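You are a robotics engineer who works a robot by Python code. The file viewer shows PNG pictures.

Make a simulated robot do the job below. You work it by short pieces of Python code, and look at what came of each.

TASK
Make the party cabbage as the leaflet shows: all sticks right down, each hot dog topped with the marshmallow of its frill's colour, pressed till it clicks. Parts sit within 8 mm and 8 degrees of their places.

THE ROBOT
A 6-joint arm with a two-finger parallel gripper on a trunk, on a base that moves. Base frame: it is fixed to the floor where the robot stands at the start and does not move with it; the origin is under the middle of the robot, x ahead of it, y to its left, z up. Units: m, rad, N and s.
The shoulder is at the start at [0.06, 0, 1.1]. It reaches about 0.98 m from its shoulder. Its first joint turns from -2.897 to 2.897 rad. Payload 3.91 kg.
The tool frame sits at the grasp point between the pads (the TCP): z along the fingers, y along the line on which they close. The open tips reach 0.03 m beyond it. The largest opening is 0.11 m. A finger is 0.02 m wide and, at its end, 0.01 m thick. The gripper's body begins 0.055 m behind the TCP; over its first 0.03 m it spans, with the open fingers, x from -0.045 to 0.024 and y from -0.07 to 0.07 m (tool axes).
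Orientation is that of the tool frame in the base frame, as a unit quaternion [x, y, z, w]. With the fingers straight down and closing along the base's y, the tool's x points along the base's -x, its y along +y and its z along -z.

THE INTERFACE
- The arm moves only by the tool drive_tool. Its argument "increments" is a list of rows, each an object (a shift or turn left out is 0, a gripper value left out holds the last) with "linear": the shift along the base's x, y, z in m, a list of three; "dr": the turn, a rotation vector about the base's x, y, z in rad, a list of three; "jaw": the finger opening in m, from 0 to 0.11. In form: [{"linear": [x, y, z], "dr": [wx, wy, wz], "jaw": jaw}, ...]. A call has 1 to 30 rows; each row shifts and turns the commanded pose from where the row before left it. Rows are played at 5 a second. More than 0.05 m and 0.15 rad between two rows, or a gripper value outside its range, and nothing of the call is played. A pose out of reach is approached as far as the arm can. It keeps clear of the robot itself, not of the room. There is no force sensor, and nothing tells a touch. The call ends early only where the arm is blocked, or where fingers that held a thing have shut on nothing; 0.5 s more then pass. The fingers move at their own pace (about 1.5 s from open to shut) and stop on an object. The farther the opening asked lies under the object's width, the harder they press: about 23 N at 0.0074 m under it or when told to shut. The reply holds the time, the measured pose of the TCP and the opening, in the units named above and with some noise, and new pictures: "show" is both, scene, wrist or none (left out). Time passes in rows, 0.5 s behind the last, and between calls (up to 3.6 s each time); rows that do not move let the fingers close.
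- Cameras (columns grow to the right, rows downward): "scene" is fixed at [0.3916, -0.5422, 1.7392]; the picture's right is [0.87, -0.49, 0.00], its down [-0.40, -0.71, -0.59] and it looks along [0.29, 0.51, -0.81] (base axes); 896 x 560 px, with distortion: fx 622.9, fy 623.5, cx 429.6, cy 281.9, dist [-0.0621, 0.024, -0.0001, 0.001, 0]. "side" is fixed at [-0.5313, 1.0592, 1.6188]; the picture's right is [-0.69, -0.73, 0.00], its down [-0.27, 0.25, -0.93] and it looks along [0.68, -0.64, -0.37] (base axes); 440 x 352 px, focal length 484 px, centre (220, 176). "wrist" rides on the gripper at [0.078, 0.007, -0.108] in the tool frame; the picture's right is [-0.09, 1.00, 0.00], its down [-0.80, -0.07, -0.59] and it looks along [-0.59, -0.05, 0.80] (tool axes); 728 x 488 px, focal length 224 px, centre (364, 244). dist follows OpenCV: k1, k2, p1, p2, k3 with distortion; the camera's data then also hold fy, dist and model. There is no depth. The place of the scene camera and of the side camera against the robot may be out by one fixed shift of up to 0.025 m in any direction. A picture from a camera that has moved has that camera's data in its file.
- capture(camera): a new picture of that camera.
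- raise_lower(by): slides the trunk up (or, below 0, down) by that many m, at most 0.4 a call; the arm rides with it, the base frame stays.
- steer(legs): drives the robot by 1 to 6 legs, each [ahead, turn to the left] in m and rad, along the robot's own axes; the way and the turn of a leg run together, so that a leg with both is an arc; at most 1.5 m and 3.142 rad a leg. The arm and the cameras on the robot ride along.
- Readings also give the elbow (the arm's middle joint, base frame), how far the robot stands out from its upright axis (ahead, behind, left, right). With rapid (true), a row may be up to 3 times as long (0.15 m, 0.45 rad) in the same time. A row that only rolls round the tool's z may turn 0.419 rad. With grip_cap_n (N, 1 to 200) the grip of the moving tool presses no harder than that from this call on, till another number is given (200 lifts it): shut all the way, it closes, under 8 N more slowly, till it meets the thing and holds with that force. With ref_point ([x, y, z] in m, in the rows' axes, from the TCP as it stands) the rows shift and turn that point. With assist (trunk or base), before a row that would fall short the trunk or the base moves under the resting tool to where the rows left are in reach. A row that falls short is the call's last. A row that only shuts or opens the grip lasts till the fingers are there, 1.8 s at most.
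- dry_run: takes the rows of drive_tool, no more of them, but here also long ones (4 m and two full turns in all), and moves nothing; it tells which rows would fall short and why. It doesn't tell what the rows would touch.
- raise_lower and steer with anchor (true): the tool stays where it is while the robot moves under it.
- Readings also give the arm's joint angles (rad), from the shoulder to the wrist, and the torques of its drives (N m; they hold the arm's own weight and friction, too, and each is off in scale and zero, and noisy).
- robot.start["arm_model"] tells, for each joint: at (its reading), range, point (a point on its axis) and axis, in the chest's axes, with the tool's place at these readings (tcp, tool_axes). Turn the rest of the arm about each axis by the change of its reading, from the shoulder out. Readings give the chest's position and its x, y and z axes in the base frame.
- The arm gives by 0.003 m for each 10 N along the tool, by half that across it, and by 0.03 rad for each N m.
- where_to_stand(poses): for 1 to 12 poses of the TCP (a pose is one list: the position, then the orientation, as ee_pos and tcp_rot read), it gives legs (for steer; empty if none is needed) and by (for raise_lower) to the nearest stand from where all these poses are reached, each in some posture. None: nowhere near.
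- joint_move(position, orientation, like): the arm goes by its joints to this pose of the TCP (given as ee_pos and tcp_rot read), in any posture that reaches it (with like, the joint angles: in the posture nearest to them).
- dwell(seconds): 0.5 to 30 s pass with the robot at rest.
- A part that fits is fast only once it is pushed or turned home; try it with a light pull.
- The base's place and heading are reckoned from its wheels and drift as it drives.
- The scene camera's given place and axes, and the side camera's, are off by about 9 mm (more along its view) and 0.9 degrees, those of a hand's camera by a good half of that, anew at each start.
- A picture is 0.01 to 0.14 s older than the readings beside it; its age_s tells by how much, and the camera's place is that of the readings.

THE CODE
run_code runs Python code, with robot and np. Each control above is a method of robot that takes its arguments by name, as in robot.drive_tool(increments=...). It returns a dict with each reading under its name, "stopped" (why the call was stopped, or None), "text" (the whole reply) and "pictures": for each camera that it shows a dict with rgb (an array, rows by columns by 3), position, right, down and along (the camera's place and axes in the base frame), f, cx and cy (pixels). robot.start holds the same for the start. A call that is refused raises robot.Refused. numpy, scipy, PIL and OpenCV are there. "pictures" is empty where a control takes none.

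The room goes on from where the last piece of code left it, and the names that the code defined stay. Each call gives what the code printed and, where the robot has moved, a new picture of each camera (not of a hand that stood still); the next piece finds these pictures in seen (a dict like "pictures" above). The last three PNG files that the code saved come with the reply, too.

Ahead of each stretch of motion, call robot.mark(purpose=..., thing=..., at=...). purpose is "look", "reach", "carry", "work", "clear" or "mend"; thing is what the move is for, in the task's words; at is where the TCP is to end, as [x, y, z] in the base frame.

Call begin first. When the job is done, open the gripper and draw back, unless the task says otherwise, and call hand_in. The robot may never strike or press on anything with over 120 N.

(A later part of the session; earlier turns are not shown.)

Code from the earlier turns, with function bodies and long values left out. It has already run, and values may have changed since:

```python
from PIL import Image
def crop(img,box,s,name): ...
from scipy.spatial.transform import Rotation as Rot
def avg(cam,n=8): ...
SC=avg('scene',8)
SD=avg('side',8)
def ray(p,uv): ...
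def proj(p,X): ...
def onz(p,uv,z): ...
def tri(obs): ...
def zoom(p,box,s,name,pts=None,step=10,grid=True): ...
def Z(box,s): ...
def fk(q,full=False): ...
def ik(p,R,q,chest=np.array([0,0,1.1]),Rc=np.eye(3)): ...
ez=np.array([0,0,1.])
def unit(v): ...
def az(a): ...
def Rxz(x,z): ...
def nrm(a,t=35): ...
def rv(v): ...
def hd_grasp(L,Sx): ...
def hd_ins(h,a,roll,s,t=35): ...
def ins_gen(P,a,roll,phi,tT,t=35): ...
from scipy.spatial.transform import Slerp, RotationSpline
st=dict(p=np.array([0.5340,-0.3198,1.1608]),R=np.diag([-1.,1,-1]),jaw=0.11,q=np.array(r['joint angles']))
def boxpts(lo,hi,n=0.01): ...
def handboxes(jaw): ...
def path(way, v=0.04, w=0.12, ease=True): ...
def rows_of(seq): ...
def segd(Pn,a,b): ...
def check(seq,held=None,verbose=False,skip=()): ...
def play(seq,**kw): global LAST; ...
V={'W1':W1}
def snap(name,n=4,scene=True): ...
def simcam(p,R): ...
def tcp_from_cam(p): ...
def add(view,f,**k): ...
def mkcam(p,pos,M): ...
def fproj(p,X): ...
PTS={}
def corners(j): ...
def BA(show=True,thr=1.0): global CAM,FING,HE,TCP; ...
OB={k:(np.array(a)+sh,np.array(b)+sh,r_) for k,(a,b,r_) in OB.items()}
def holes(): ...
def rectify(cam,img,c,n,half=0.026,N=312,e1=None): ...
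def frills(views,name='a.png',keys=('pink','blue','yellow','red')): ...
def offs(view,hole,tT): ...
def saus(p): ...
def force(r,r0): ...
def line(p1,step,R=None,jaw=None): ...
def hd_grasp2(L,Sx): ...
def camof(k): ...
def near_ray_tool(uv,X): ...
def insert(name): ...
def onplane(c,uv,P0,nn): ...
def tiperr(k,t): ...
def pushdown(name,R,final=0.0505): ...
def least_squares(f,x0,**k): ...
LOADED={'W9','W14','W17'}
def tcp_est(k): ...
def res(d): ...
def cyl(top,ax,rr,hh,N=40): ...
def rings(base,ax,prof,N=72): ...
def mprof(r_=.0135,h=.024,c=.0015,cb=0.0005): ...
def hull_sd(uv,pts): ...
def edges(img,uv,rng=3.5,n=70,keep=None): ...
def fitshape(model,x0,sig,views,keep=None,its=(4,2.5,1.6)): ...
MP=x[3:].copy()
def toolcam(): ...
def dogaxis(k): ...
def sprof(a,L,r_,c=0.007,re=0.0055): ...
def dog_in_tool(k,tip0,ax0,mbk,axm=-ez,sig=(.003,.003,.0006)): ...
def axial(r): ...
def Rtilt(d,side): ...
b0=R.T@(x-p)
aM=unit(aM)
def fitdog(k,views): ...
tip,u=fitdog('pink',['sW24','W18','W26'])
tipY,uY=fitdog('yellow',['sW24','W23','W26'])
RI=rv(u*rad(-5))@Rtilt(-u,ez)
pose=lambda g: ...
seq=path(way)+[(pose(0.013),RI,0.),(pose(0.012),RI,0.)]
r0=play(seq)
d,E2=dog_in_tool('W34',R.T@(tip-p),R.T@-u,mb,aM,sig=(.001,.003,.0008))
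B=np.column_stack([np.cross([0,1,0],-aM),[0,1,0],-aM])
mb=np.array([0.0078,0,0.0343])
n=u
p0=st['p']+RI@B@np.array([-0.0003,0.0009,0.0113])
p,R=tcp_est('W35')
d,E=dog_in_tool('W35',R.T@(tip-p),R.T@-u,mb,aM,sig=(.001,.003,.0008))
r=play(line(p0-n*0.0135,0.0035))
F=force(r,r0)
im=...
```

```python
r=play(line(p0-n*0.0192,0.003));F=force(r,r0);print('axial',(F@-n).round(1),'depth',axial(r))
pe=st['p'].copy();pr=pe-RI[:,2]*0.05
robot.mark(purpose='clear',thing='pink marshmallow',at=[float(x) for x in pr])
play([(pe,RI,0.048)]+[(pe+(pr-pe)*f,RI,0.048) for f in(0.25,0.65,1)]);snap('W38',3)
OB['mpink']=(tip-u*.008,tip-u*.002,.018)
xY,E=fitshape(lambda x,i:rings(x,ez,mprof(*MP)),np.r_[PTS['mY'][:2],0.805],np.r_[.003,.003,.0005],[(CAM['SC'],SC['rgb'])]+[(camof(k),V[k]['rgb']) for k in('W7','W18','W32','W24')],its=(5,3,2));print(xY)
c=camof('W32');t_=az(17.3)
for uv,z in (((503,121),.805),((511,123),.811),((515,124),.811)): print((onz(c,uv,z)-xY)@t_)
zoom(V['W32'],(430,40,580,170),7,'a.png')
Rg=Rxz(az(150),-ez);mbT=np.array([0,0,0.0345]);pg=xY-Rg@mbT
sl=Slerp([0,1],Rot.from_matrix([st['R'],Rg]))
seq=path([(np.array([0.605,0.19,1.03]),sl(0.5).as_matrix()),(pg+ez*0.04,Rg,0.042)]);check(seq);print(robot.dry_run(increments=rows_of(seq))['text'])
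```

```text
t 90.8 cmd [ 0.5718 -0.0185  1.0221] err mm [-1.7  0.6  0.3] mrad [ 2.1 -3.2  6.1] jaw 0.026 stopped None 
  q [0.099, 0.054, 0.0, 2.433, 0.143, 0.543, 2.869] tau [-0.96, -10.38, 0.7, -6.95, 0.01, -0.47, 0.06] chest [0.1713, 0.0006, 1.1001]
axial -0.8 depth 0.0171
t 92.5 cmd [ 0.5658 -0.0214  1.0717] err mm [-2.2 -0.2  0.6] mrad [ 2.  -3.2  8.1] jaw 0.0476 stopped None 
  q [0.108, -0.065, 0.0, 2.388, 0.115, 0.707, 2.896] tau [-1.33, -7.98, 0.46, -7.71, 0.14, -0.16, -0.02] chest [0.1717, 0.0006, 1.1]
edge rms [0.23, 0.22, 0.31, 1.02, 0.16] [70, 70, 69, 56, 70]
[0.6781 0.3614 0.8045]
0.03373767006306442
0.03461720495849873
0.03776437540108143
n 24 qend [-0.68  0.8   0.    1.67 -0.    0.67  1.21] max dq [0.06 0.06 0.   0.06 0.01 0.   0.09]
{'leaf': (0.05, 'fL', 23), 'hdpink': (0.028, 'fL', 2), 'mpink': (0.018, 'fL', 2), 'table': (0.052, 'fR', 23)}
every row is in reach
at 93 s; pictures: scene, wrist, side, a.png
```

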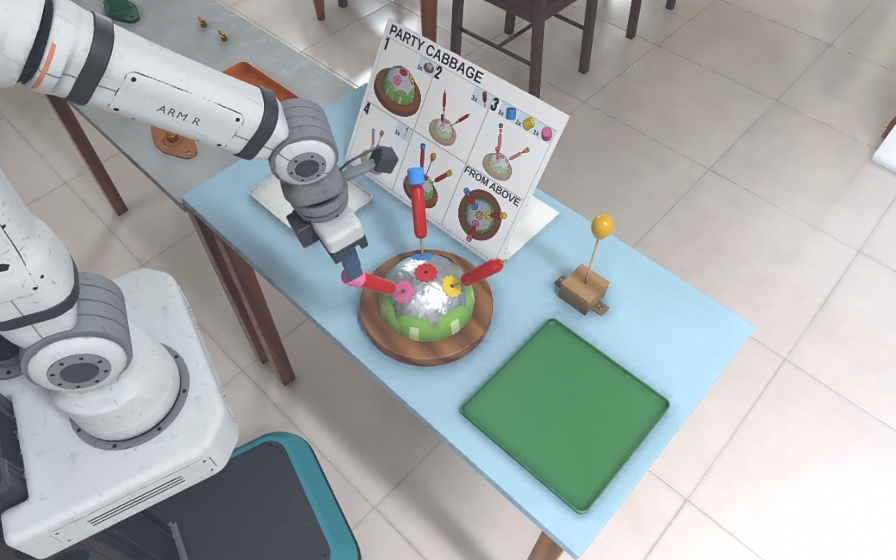

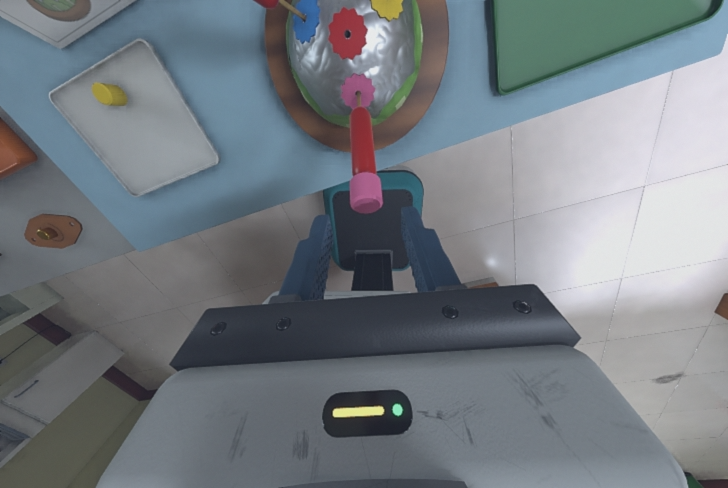

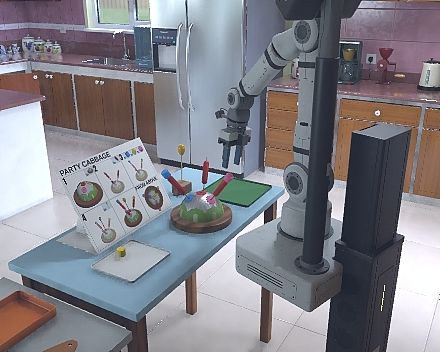

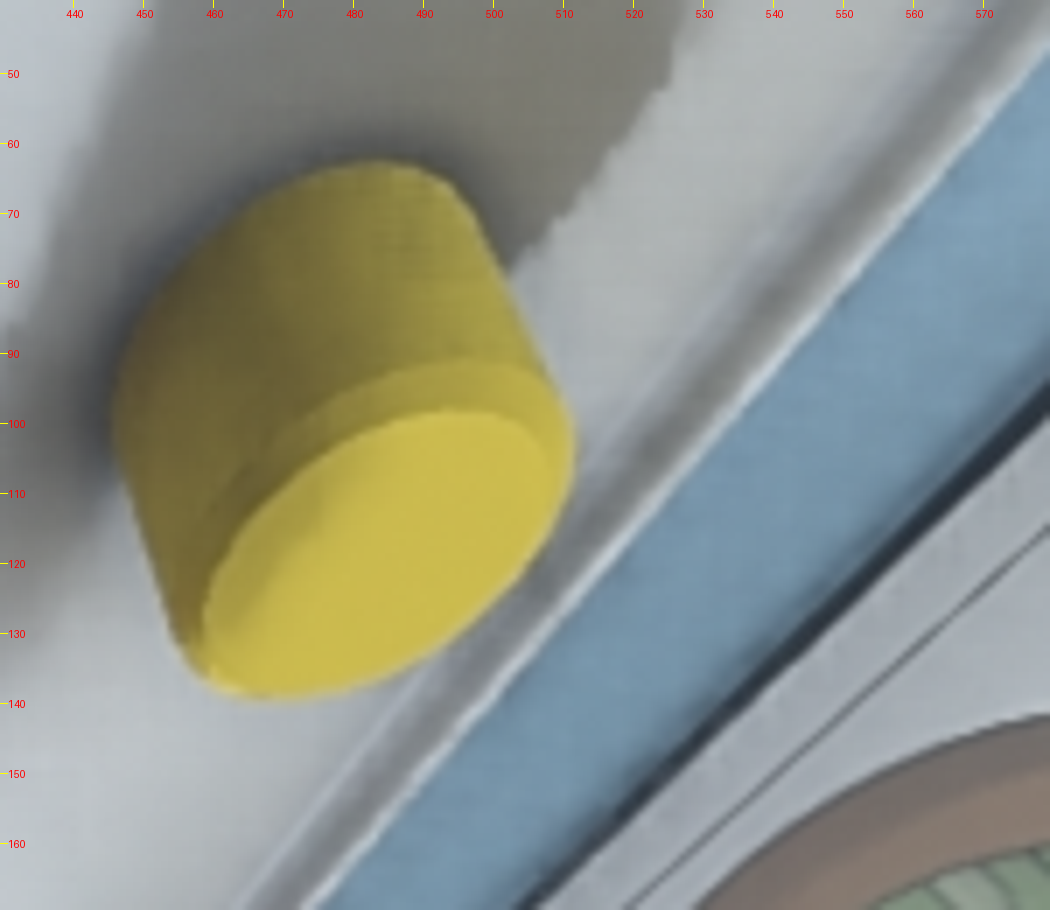

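```python
seq=path([(np.array([0.605,0.19,1.045]),sl(0.5).as_matrix()),(pg+ez*0.04+np.array([.002,0,0]),Rg,0.042)],w=0.135)
robot.mark(purpose='reach',thing='yellow marshmallow',at=[float(x) for x in pg])
play(seq);snap('W39');tiperr('W39',mbT)
x,E=fitshape(lambda x,i:rings(x,ez,mprof(*MP)),xY,np.r_[.004,.004,.0005],[(camof('W39'),V['W39']['rgb'])],its=(5,3,1.6));print(x,x-xY)
p,R=tcp_est('W39');corr=x-(p+R@mbT);print(corr)
zoom(V['W39'],(300,140,440,260),7,'b.png',pts=E[0])
assert np.linalg.norm(corr+ez*.04)<0.004
pg=st['p']+corr
play(path([(pg,Rg,0.038)],v=0.018)+[(pg,Rg,0.0)]);snap('W40')
p,R=tcp_est('W40');b0=R.T@(x-p);aM=-ez;print('expected',b0);b0[1]=0
mb,E=fitshape(lambda x,i:rings(x,aM,mprof(*MP)),b0,np.r_[.002,.001,.0005],[(toolcam(),V['W40']['rgb'])]);print(mb)
zoom(V['W40'],(330,185,405,260),13,'a.png',pts=E[0])
tip,u=tipY,uY
RI=Rxz(az(150),-u);pose=lambda g:tip+u*g-RI@mb
sl=Slerp([0,1],Rot.from_matrix([Rg,RI]))
way=[(pg+ez*0.07-az(17)*.005,Rg),(np.array([0.66,0.17,1.09]),sl(0.15).as_matrix()),(np.array([0.745,-0.05,1.125]),sl(0.65).as_matrix()),(pose(0.06),RI),(pose(0.018),RI)]
seq=path(way)+[(pose(0.010),RI,0.),(pose(0.006),RI,0.),(pose(0.005),RI,0.)];check(seq[:-4],(mb,mb+aM*.024,.014));check([(pose(0.03),RI,0.03),(pose(-0.02),RI,0.05)],skip=('hdyellow',));print(robot.dry_run(increments=rows_of(seq))['text'])
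print([float(round(np.linalg.norm(p+R@mb-tip),3)) for p,R,j in seq])
```

```text
t 97.3 cmd [0.6801 0.3614 0.879 ] err mm [-2.   0.6 -0.7] mrad [-1.4  2.4  6. ] jaw 0.0419 stopped None 
  q [-0.682, 0.806, 0.0, 1.663, 0.002, 0.674, 1.199] tau [-1.21, -25.2, 0.62, -6.32, 0.19, 0.02, 0.0] chest [0.1716, 0.0006, 1.1001]
W39 tip err cam [-0.6  1.9 -1.9] fk [-2.7  1.5  0.1] read [-2.1  0.5 -0.7]
edge rms [0.2] [69]
[0.6785 0.3605 0.8036] [ 0.0003 -0.0009 -0.0008]
[-0.0003 -0.0017 -0.0404]
t 99.1 cmd [0.6798 0.3598 0.8386] err mm [ 0.8 -0.6 -1.7] mrad [-1.4  2.4  6. ] jaw 0.0253 stopped None 
  q [-0.677, 0.878, 0.0, 1.658, 0.002, 0.607, 1.194] tau [-1.25, -25.53, 0.84, -6.24, 0.08, 0.07, 0.03] chest [0.1717, 0.0007, 1.1001]
expected [0.0015 0.0004 0.0346]
edge rms [0.18] [62]
[ 0.0018 -0.0002  0.0339]
n 20 qend [0.34 0.91 0.   1.03 0.33 1.77 0.06] max dq [0.1  0.15 0.   0.21 0.04 0.12 0.12]
{'leaf': (0.052, 'fL', 0), 'hdyellow': (0.018, 'held', 19), 'table': (0.01, 'held', 0)}
n 2 qend [0.32 0.86 0.   1.24 0.34 1.61 0.03] max dq [1.02 0.03 0.   0.6  0.33 1.14 1.13]
{}
every row is in reach
[0.509, 0.499, 0.488, 0.47, 0.444, 0.413, 0.381, 0.349, 0.319, 0.293, 0.263, 0.23, 0.196, 0.164, 0.136, 0.112, 0.085, 0.07, 0.06, 0.035, 0.018, 0.01, 0.006, 0.005]
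at 99 s; pictures: scene, wrist, side, b.png, a.png
```

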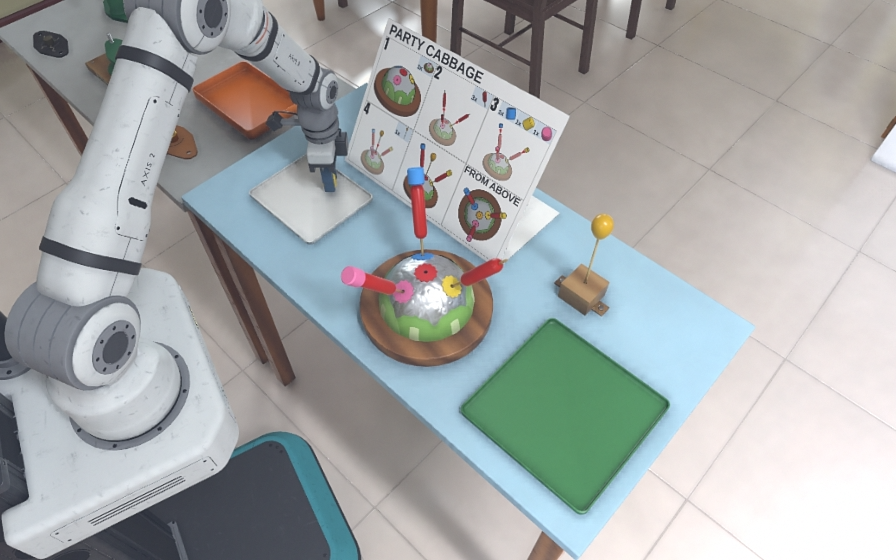

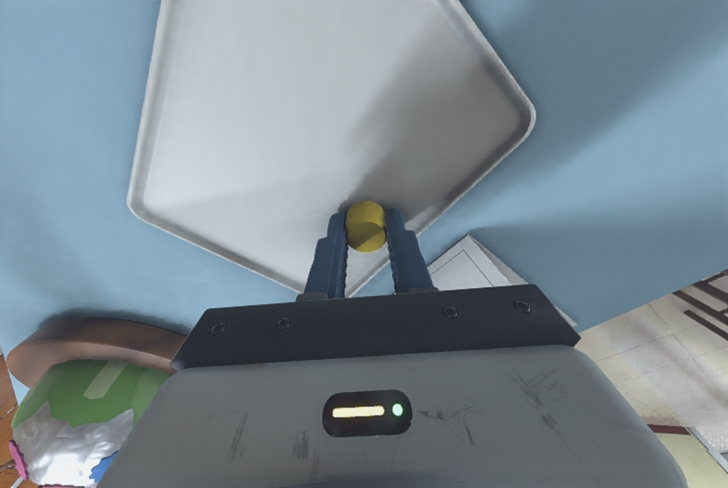

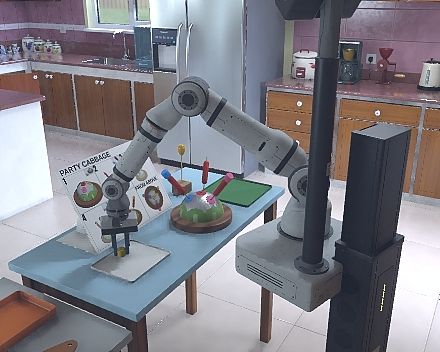

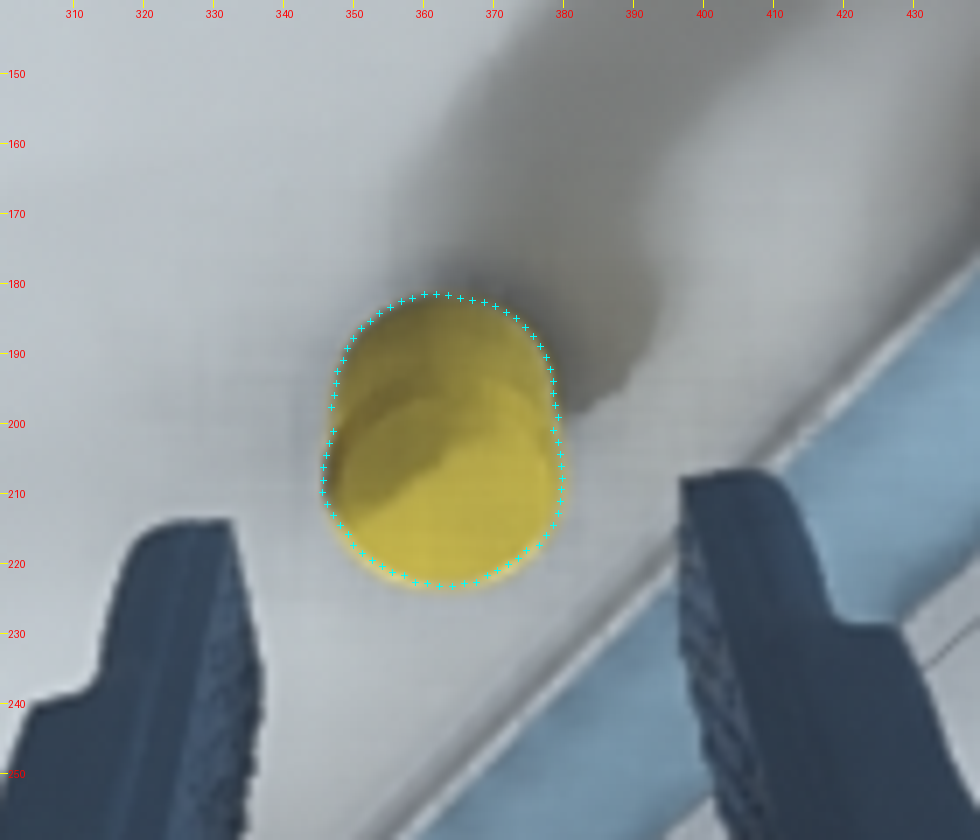

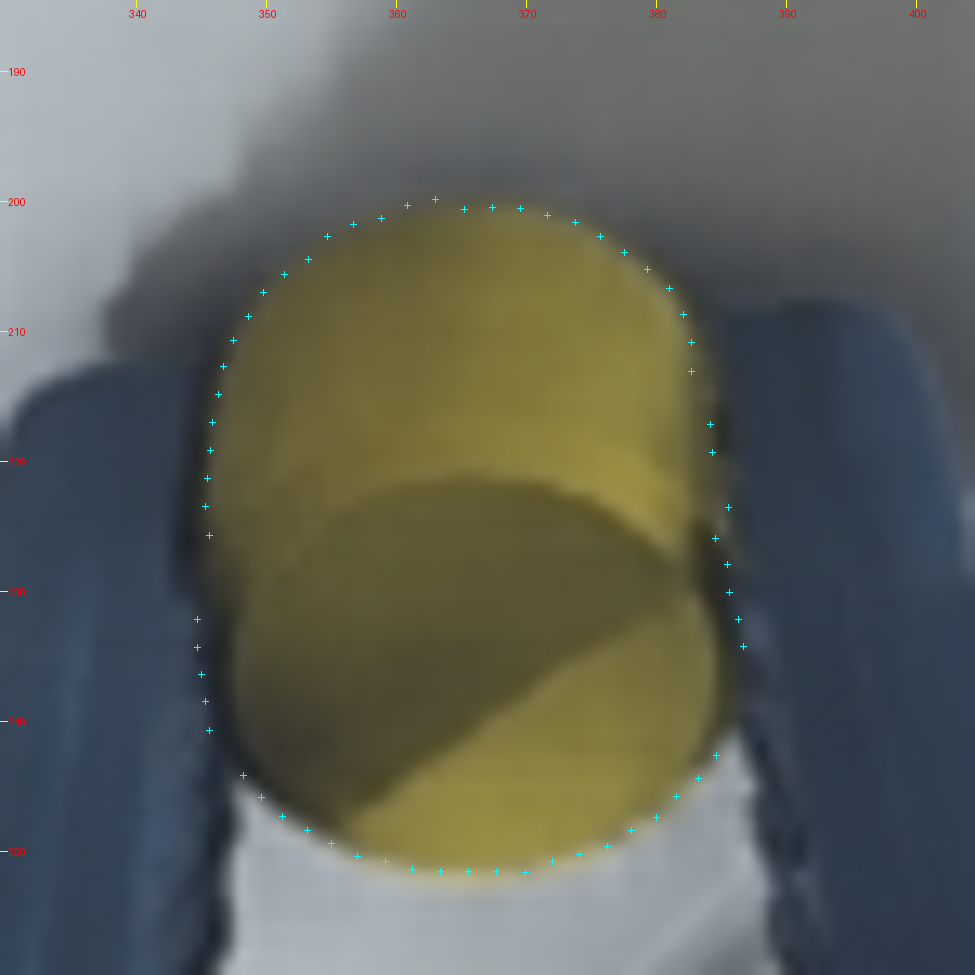

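```python
robot.mark(purpose='carry',thing='yellow marshmallow',at=[float(x) for x in pose(-0.018)])
r0=play(seq);snap('W41');tiperr('W41',mb)
mb,E=fitshape(lambda x,i:rings(x,aM,mprof(*MP)),b0,np.r_[.002,.001,.0004],[(toolcam(),V['W41']['rgb'])]);print(mb)
p,R=tcp_est('W41');d,E2=dog_in_tool('W41',R.T@(tip-p),R.T@-u,mb,aM)
zoom(V['W41'],(310,140,420,260),8,'a.png',pts=np.vstack([E[0],E2]))
zoom(V['sW41'],(475,225,545,285),15,'b.png',pts=np.vstack([fproj(CAM['SC'],p+rings(mb,aM,mprof(*MP)[1:3],16)@R.T),fproj(CAM['SC'],tip)]))
zoom(V['dW41'],(185,130,235,190),16,'c.png')
```

```text
t 104.1 cmd [ 0.7985 -0.1221  1.0333] err mm [-1.5 -1.3 -0.6] mrad [-1.3 -0.5  2.3] jaw 0.0253 stopped None 
  q [0.33, 0.876, 0.0, 1.157, 0.333, 1.676, 0.044] tau [-1.65, -27.66, 0.73, -7.91, 0.52, 0.61, 0.05] chest [0.1718, 0.0006, 1.1001]
W41 tip err cam [ 0.4 -0.3 -2.1] fk [-1.9 -0.4  0. ] read [-1.5 -1.4 -0.6]
edge rms [0.16] [63]
[ 0.0022 -0.0002  0.0332]
edge rms [0.3] [43]
W41 tip - bottom centre (outline) mm [-0.56  1.2   5.49] prior [-0.63  0.96  5.22]
at 104 s; pictures: scene, wrist, side, a.png, b.png, c.png
```

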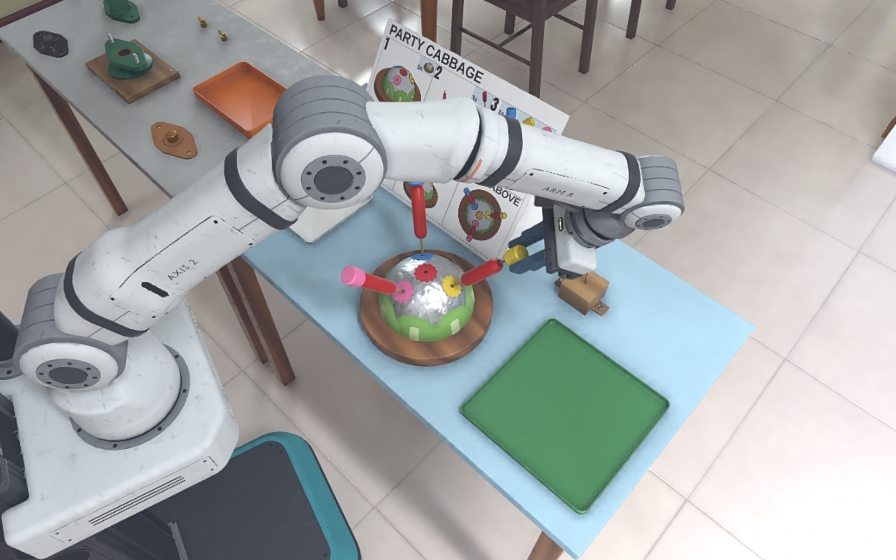

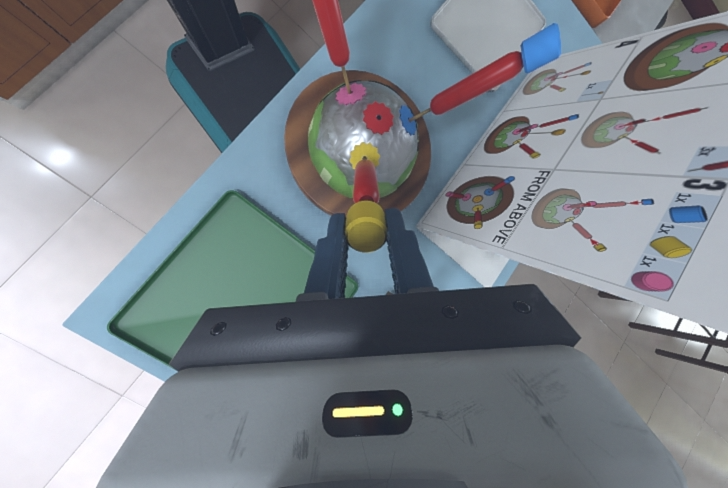

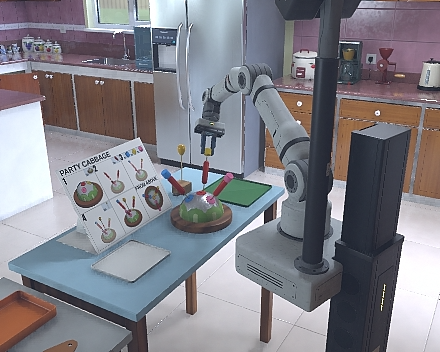

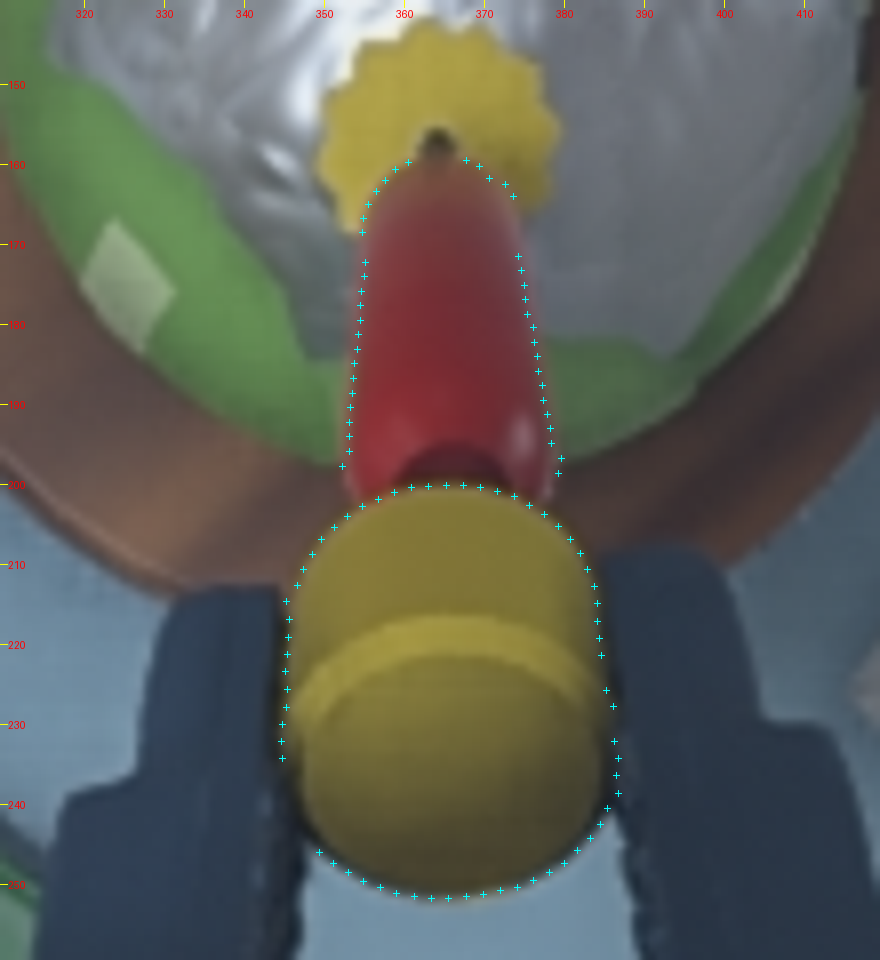

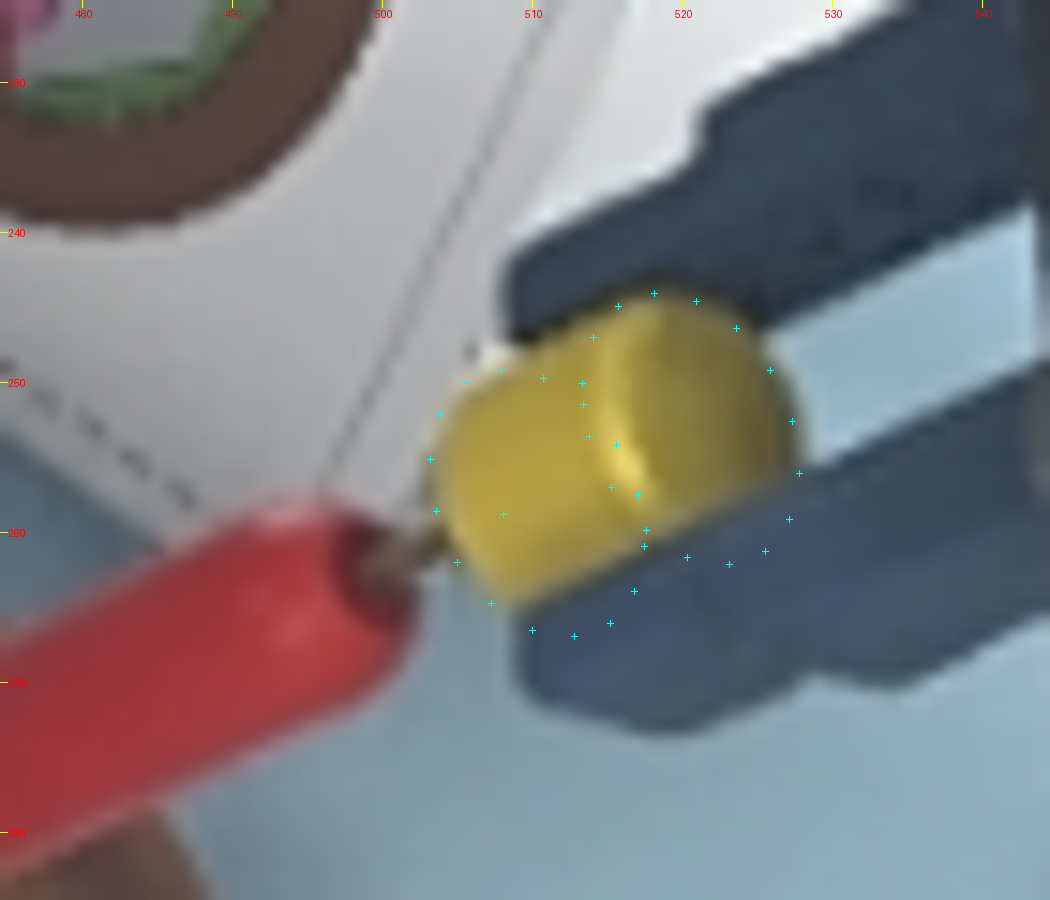

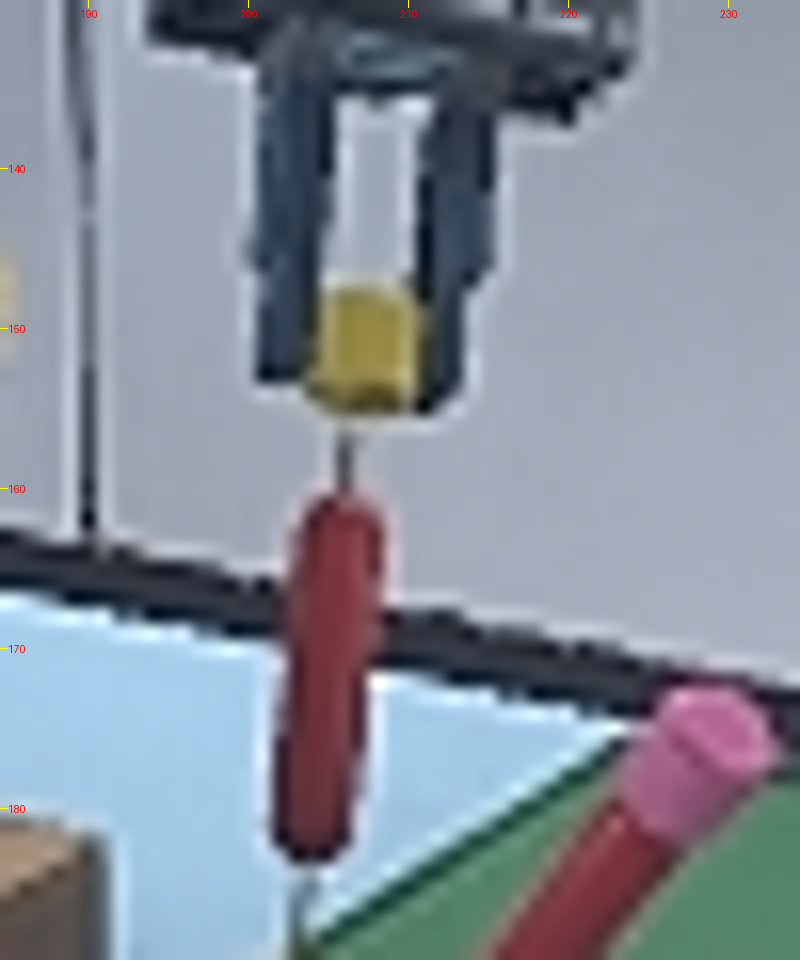

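```python
n=u;p0=st['p']+RI@np.array([-0.0003,0.0011,0.005])
robot.mark(purpose='work',thing='yellow marshmallow',at=[float(x) for x in p0-n*0.018])
r=play([(p0+n*g,RI,0.) for g in(0.0035,0.0015,0.0,-0.002,-0.004)]);F=force(r,r0);print(F.round(1),F@-n);snap('W42',3)
p,R=tcp_est('W42');d,E=dog_in_tool('W42',R.T@(tip-p),R.T@-u,mb,aM)
if np.linalg.norm(F)<3:
    r=play([(p0-n*g,RI,0.) for g in(0.007,0.010,0.013,0.0155,0.018,0.020,0.022,0.024)]);F=force(r,r0);dep=axial(r);print(F.round(1),F@-n,'depth',dep);snap('W43',3);LOADED.add('W43')
    if F@-n>11 and dep>0.0155:
        r=play(line(p0-n*0.0135,0.0035));F=force(r,r0);print('F',F.round(1),'depth',axial(r));snap('W44',3)
        im=np.hstack([V[k]['rgb'][235:300,440:530] for k in('sW43','sW44')]);Image.fromarray(im).resize((180*8,65*8),Image.BICUBIC).save('a.png')
        im=np.hstack([V[k]['rgb'][140:195,193:220] for k in('dW42','dW43','dW44')]);Image.fromarray(im).resize((81*15,55*15),Image.BICUBIC).save('b.png')
        im=np.hstack([V[k]['rgb'][140:215,340:390] for k in('W42','W43','W44')]);Image.fromarray(im).resize((150*9,75*9),Image.BICUBIC).save('c.png')
```

```text
t 105.4 cmd [ 0.7959 -0.117   1.0263] err mm [-1.7 -0.1 -0. ] mrad [-1.3 -0.5  2.3] jaw 0.0253 stopped None 
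  q [0.323, 0.867, 0.0, 1.192, 0.337, 1.648, 0.042] tau [-1.25, -27.62, 0.47, -7.63, 0.47, 0.62, -0.01] chest [0.1718, 0.0006, 1.1001]
[-0.4 -0.2 -0.2] 0.2187360006869581
edge rms [0.3] [41]
W42 tip - bottom centre (outline) mm [-1.55 -0.37 -3.12] prior [-1.26 -0.62 -3.73]
t 107.2 cmd [ 0.7883 -0.1075  1.0104] err mm [ 1.  -3.1  4.3] mrad [-0.4 -2.4 -0.5] jaw 0.0253 stopped None 
  q [0.318, 0.859, 0.0, 1.241, 0.34, 1.602, 0.031] tau [-3.36, -19.8, 0.72, -4.12, 0.41, 0.76, -0.08] chest [0.1715, 0.0002, 1.1002]
[ -5.1   5.1 -10.5] 12.68526236484271 depth 0.0187
t 108.1 cmd [ 0.7923 -0.1124  1.0188] err mm [-2.1 -1.3  0.2] mrad [-5.8 -2.1  3.3] jaw 0.0253 stopped None 
  q [0.319, 0.862, 0.0, 1.225, 0.337, 1.62, 0.037] tau [-0.84, -26.7, 0.73, -8.06, 0.59, 0.9, 0.03] chest [0.1718, 0.0005, 1.1]
F [-0.9  0.1  0.1] depth 0.014
at 108 s; pictures: scene, wrist, side, a.png, b.png, c.png
```

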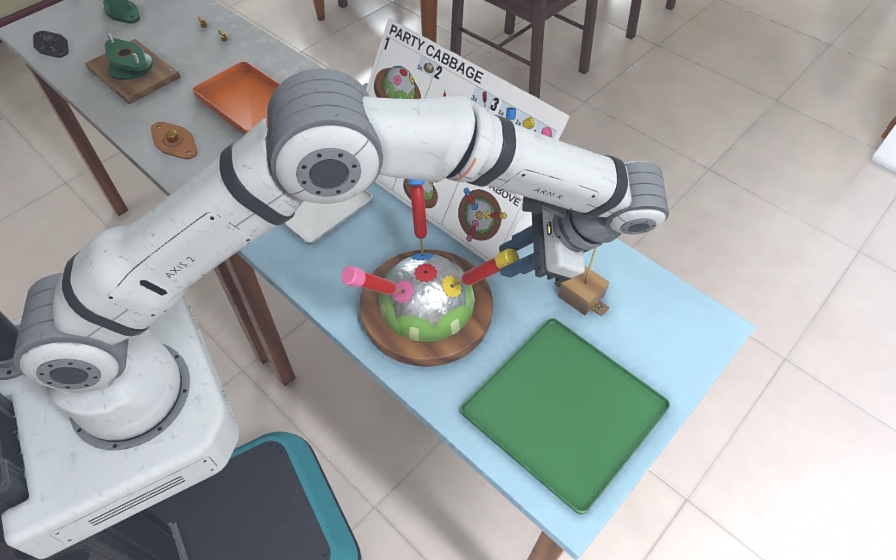

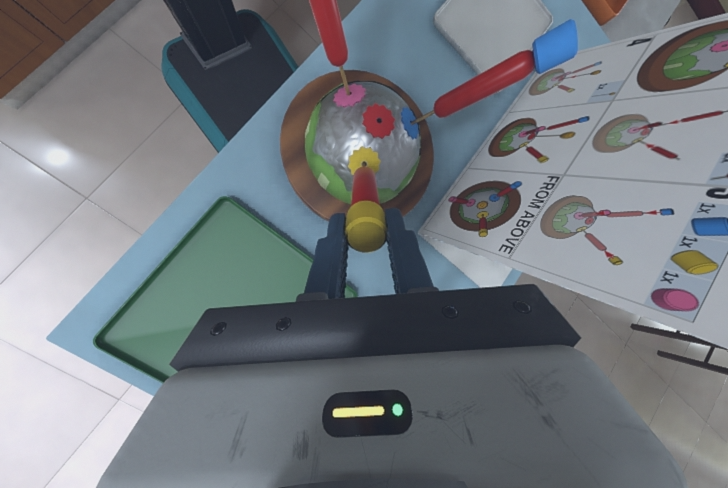

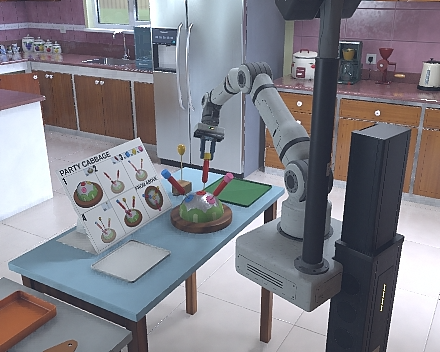

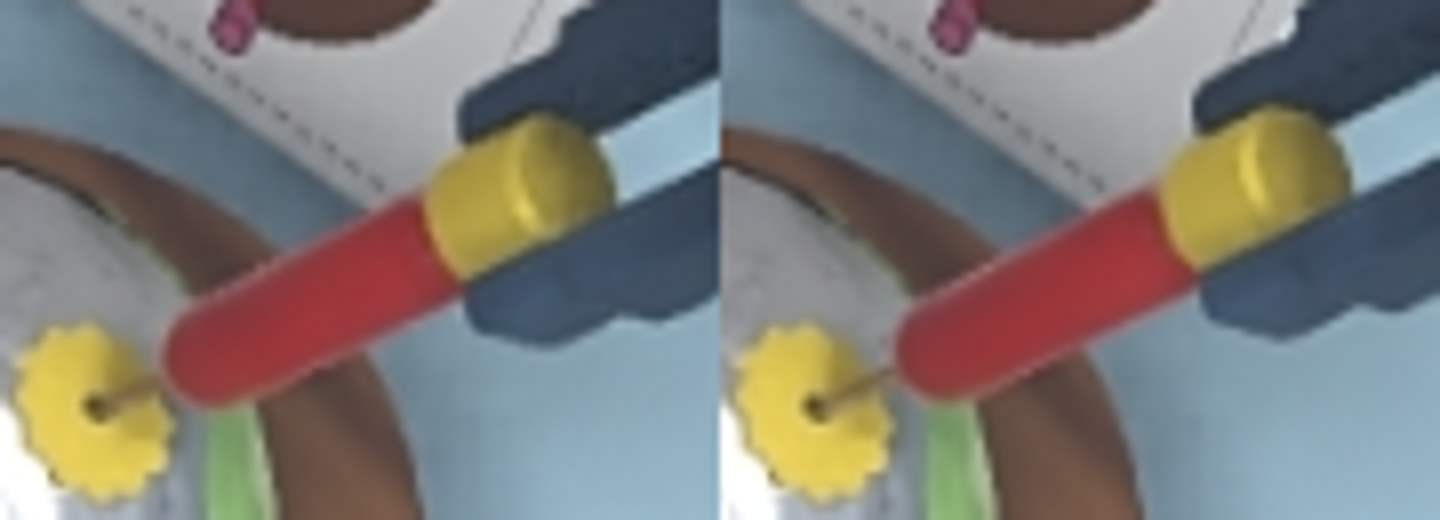

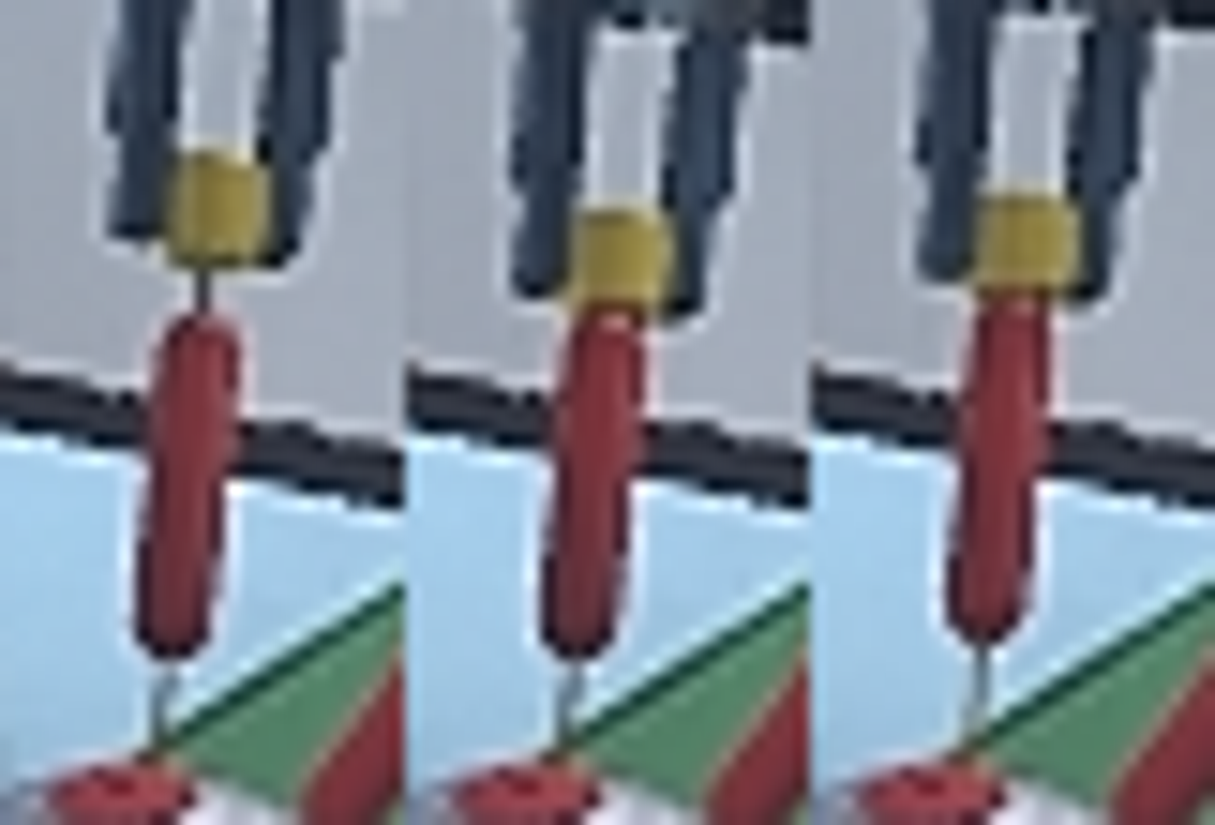

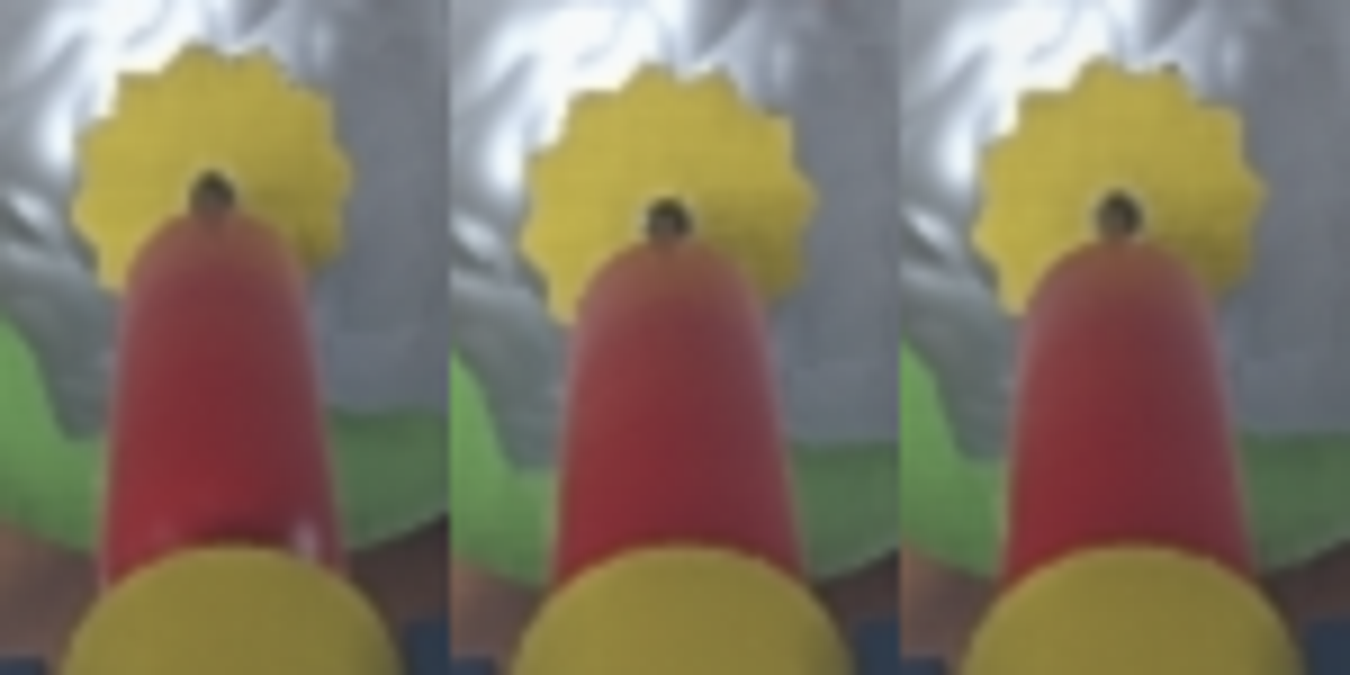

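```python
r=play(line(p0-n*0.0197,0.0032));F=force(r,r0);print('axial',(F@-n).round(1),'depth',axial(r))
pe=st['p'].copy();pr=pe+n*0.05
robot.mark(purpose='clear',thing='yellow marshmallow',at=[float(x) for x in pr])
play([(pe,RI,0.048)]+[(pe+(pr-pe)*f,RI,j) for f,j in((0.25,.052),(0.65,.056),(1,.06))]);snap('W45',3)
OB['myellow']=(tip-u*.008,tip-u*.002,.018)
def bprof(r_,up,dn,k):
    t=np.linspace(0,np.pi/2,10);return [(up*np.sin(x),r_*np.cos(x)+1e-5) for x in t]+[(-dn*np.sin(x),r_*np.cos(x)*(1-k*np.sin(x)**2)+1e-5) for x in t[1:]]
vs=[(CAM['SC'],SC['rgb']),(CAM['SD'],SD['rgb']),(CAM['W6'],V['W6']['rgb'])]
xb,E=fitshape(lambda x,i:rings(x[:3],unit(x[:3]-PTS['bhole']),bprof(*x[3:]),36),np.r_[PTS['ball'],.016,.017,.026,.2],np.r_[.004,.004,.004,.002,.003,.004,.2],vs,its=(8,5,3,2));print(xb,PTS['bhole'])
zoom(V['W6'],(35,70,235,150),6,'a.png',pts=E[2])
ab=unit(xb[:3]-PTS['bhole']);print(ab)
Rg=Rxz(az(150),-ab);bT=np.array([0,0,0.013]);pg=xb[:3]-Rg@bT
sl=Slerp([0,1],Rot.from_matrix([st['R'],Rg]))
seq=path([(np.array([0.88,-0.135,1.075]),sl(0.5).as_matrix()),(pg+ab*0.055,Rg,0.06)],v=0.03,w=0.1);check(seq);check([(pg,Rg,.06)]);print(robot.dry_run(increments=rows_of(seq))['text'])
```

```text
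t 108.7 cmd [ 0.79   -0.1095  1.0138] err mm [-3.2 -0.8 -0. ] mrad [-4.9 -3.9  0.5] jaw 0.0253 stopped None 
  q [0.318, 0.859, 0.0, 1.241, 0.339, 1.604, 0.033] tau [-2.06, -24.83, 0.64, -6.85, 0.43, 0.86, 0.05] chest [0.1716, 0.0005, 1.1001]
axial 4.0 depth 0.0197
t 110.8 cmd [ 0.8088 -0.1333  1.0536] err mm [-2.5 -0.4 -0.2] mrad [-1.4  1.7  0.8] jaw 0.0603 stopped None 
  q [0.34, 0.89, 0.0, 1.07, 0.332, 1.747, 0.059] tau [-1.67, -27.61, 0.59, -7.86, 0.47, 0.61, -0.06] chest [0.172, 0.0006, 1.1]
edge rms [0.12, 0.43, 0.22] [70, 68, 68]
[ 0.9495 -0.1129  0.9928  0.0165  0.0177  0.0291  0.188 ] [ 0.9537 -0.1113  0.8405]
[-0.0281 -0.0105  0.9996]
n 9 qend [0.16 0.95 0.   0.81 0.02 1.35 0.36] max dq [0.03 0.01 0.   0.05 0.05 0.07 0.05]
{'balloon': (0.027, 'fL', 7), 'bstick': (0.048, 'fL', 7), 'hdyellow': (0.043, 'fR', 0), 'myellow': (0.031, 'fR', 0)}
n 1 qend [0.16 0.99 0.   0.88 0.02 1.24 0.36] max dq [0.18 0.1  0.   0.19 0.32 0.51 0.3 ]
{'balloon': (0.01, 'fL', 0), 'bstick': (0.027, 'fR', 0)}
every row is in reach
at 111 s; pictures: scene, wrist, side, a.png
```

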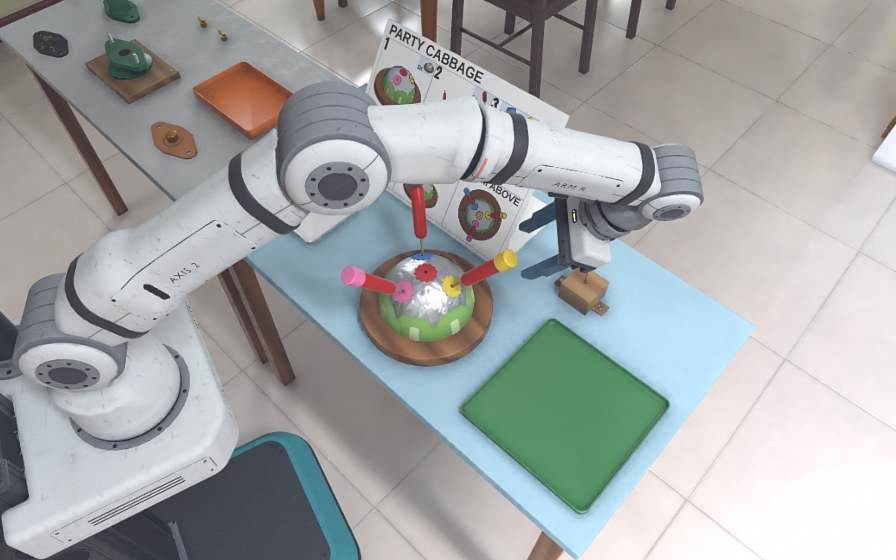

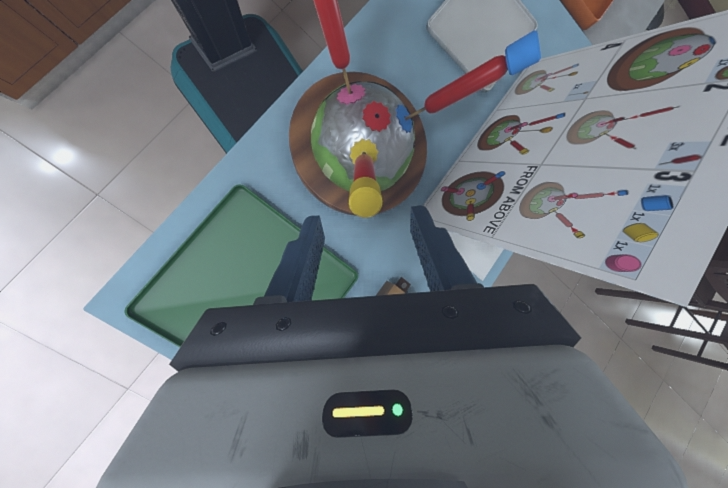

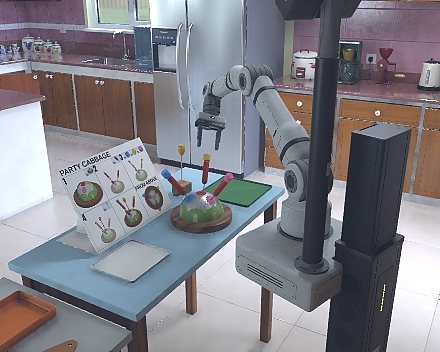

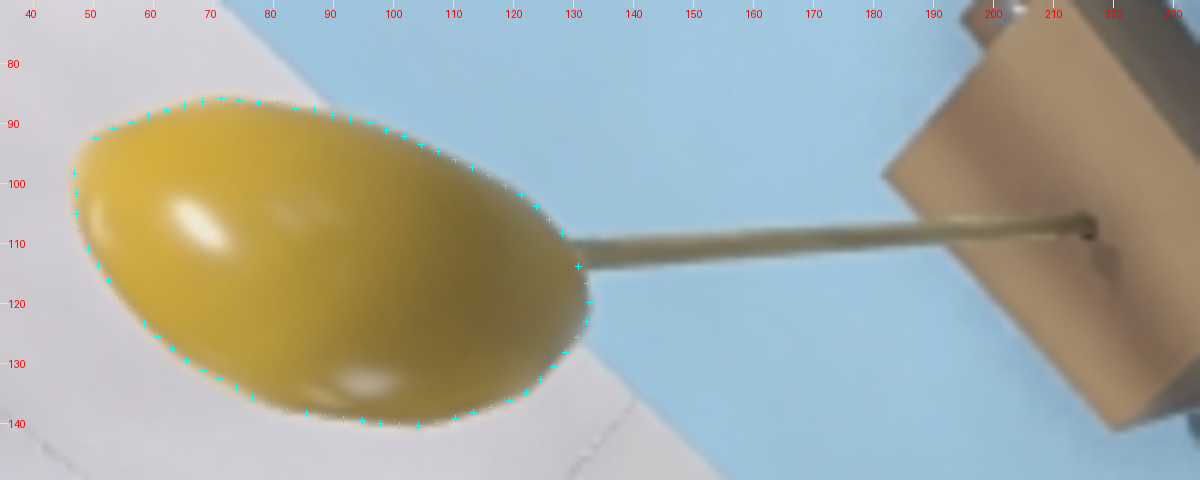

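```python
BP=xb[3:].copy()
robot.mark(purpose='reach',thing='balloon stick',at=[float(x) for x in pg])
play(seq);snap('W46');tiperr('W46',bT)
x,E=fitshape(lambda x,i:rings(x,ab,bprof(*BP),36),xb[:3],np.r_[.004,.004,.0005],[(camof('W46'),V['W46']['rgb'])],its=(6,3,1.6));print(x,x-xb[:3])
p,R=tcp_est('W46');corr=x-(p+R@bT);print(corr,R.T@corr)
zoom(V['W46'],(300,110,440,260),7,'a.png',pts=E[0])
```

```text
t 113.1 cmd [ 0.9475 -0.1136  1.0607] err mm [-0.5 -0.3  1.4] mrad [ 1.2  2.2 -0.1] jaw 0.0603 stopped None 
  q [0.162, 0.951, 0.0, 0.815, 0.017, 1.349, 0.358] tau [-1.45, -28.82, 0.43, -9.05, 0.05, -0.03, 0.03] chest [0.1718, 0.0005, 1.1001]
W46 tip err cam [-0.1  1.   1.2] fk [-1.4  0.8  1.6] read [-0.6 -0.3  1.4]
edge rms [0.19] [70]
[ 0.9501 -0.1133  0.9931] [ 0.0006 -0.0004  0.0003]
[ 0.0027 -0.     -0.0556] [-0.0014  0.      0.0556]
at 113 s; pictures: scene, wrist, side, a.png
```

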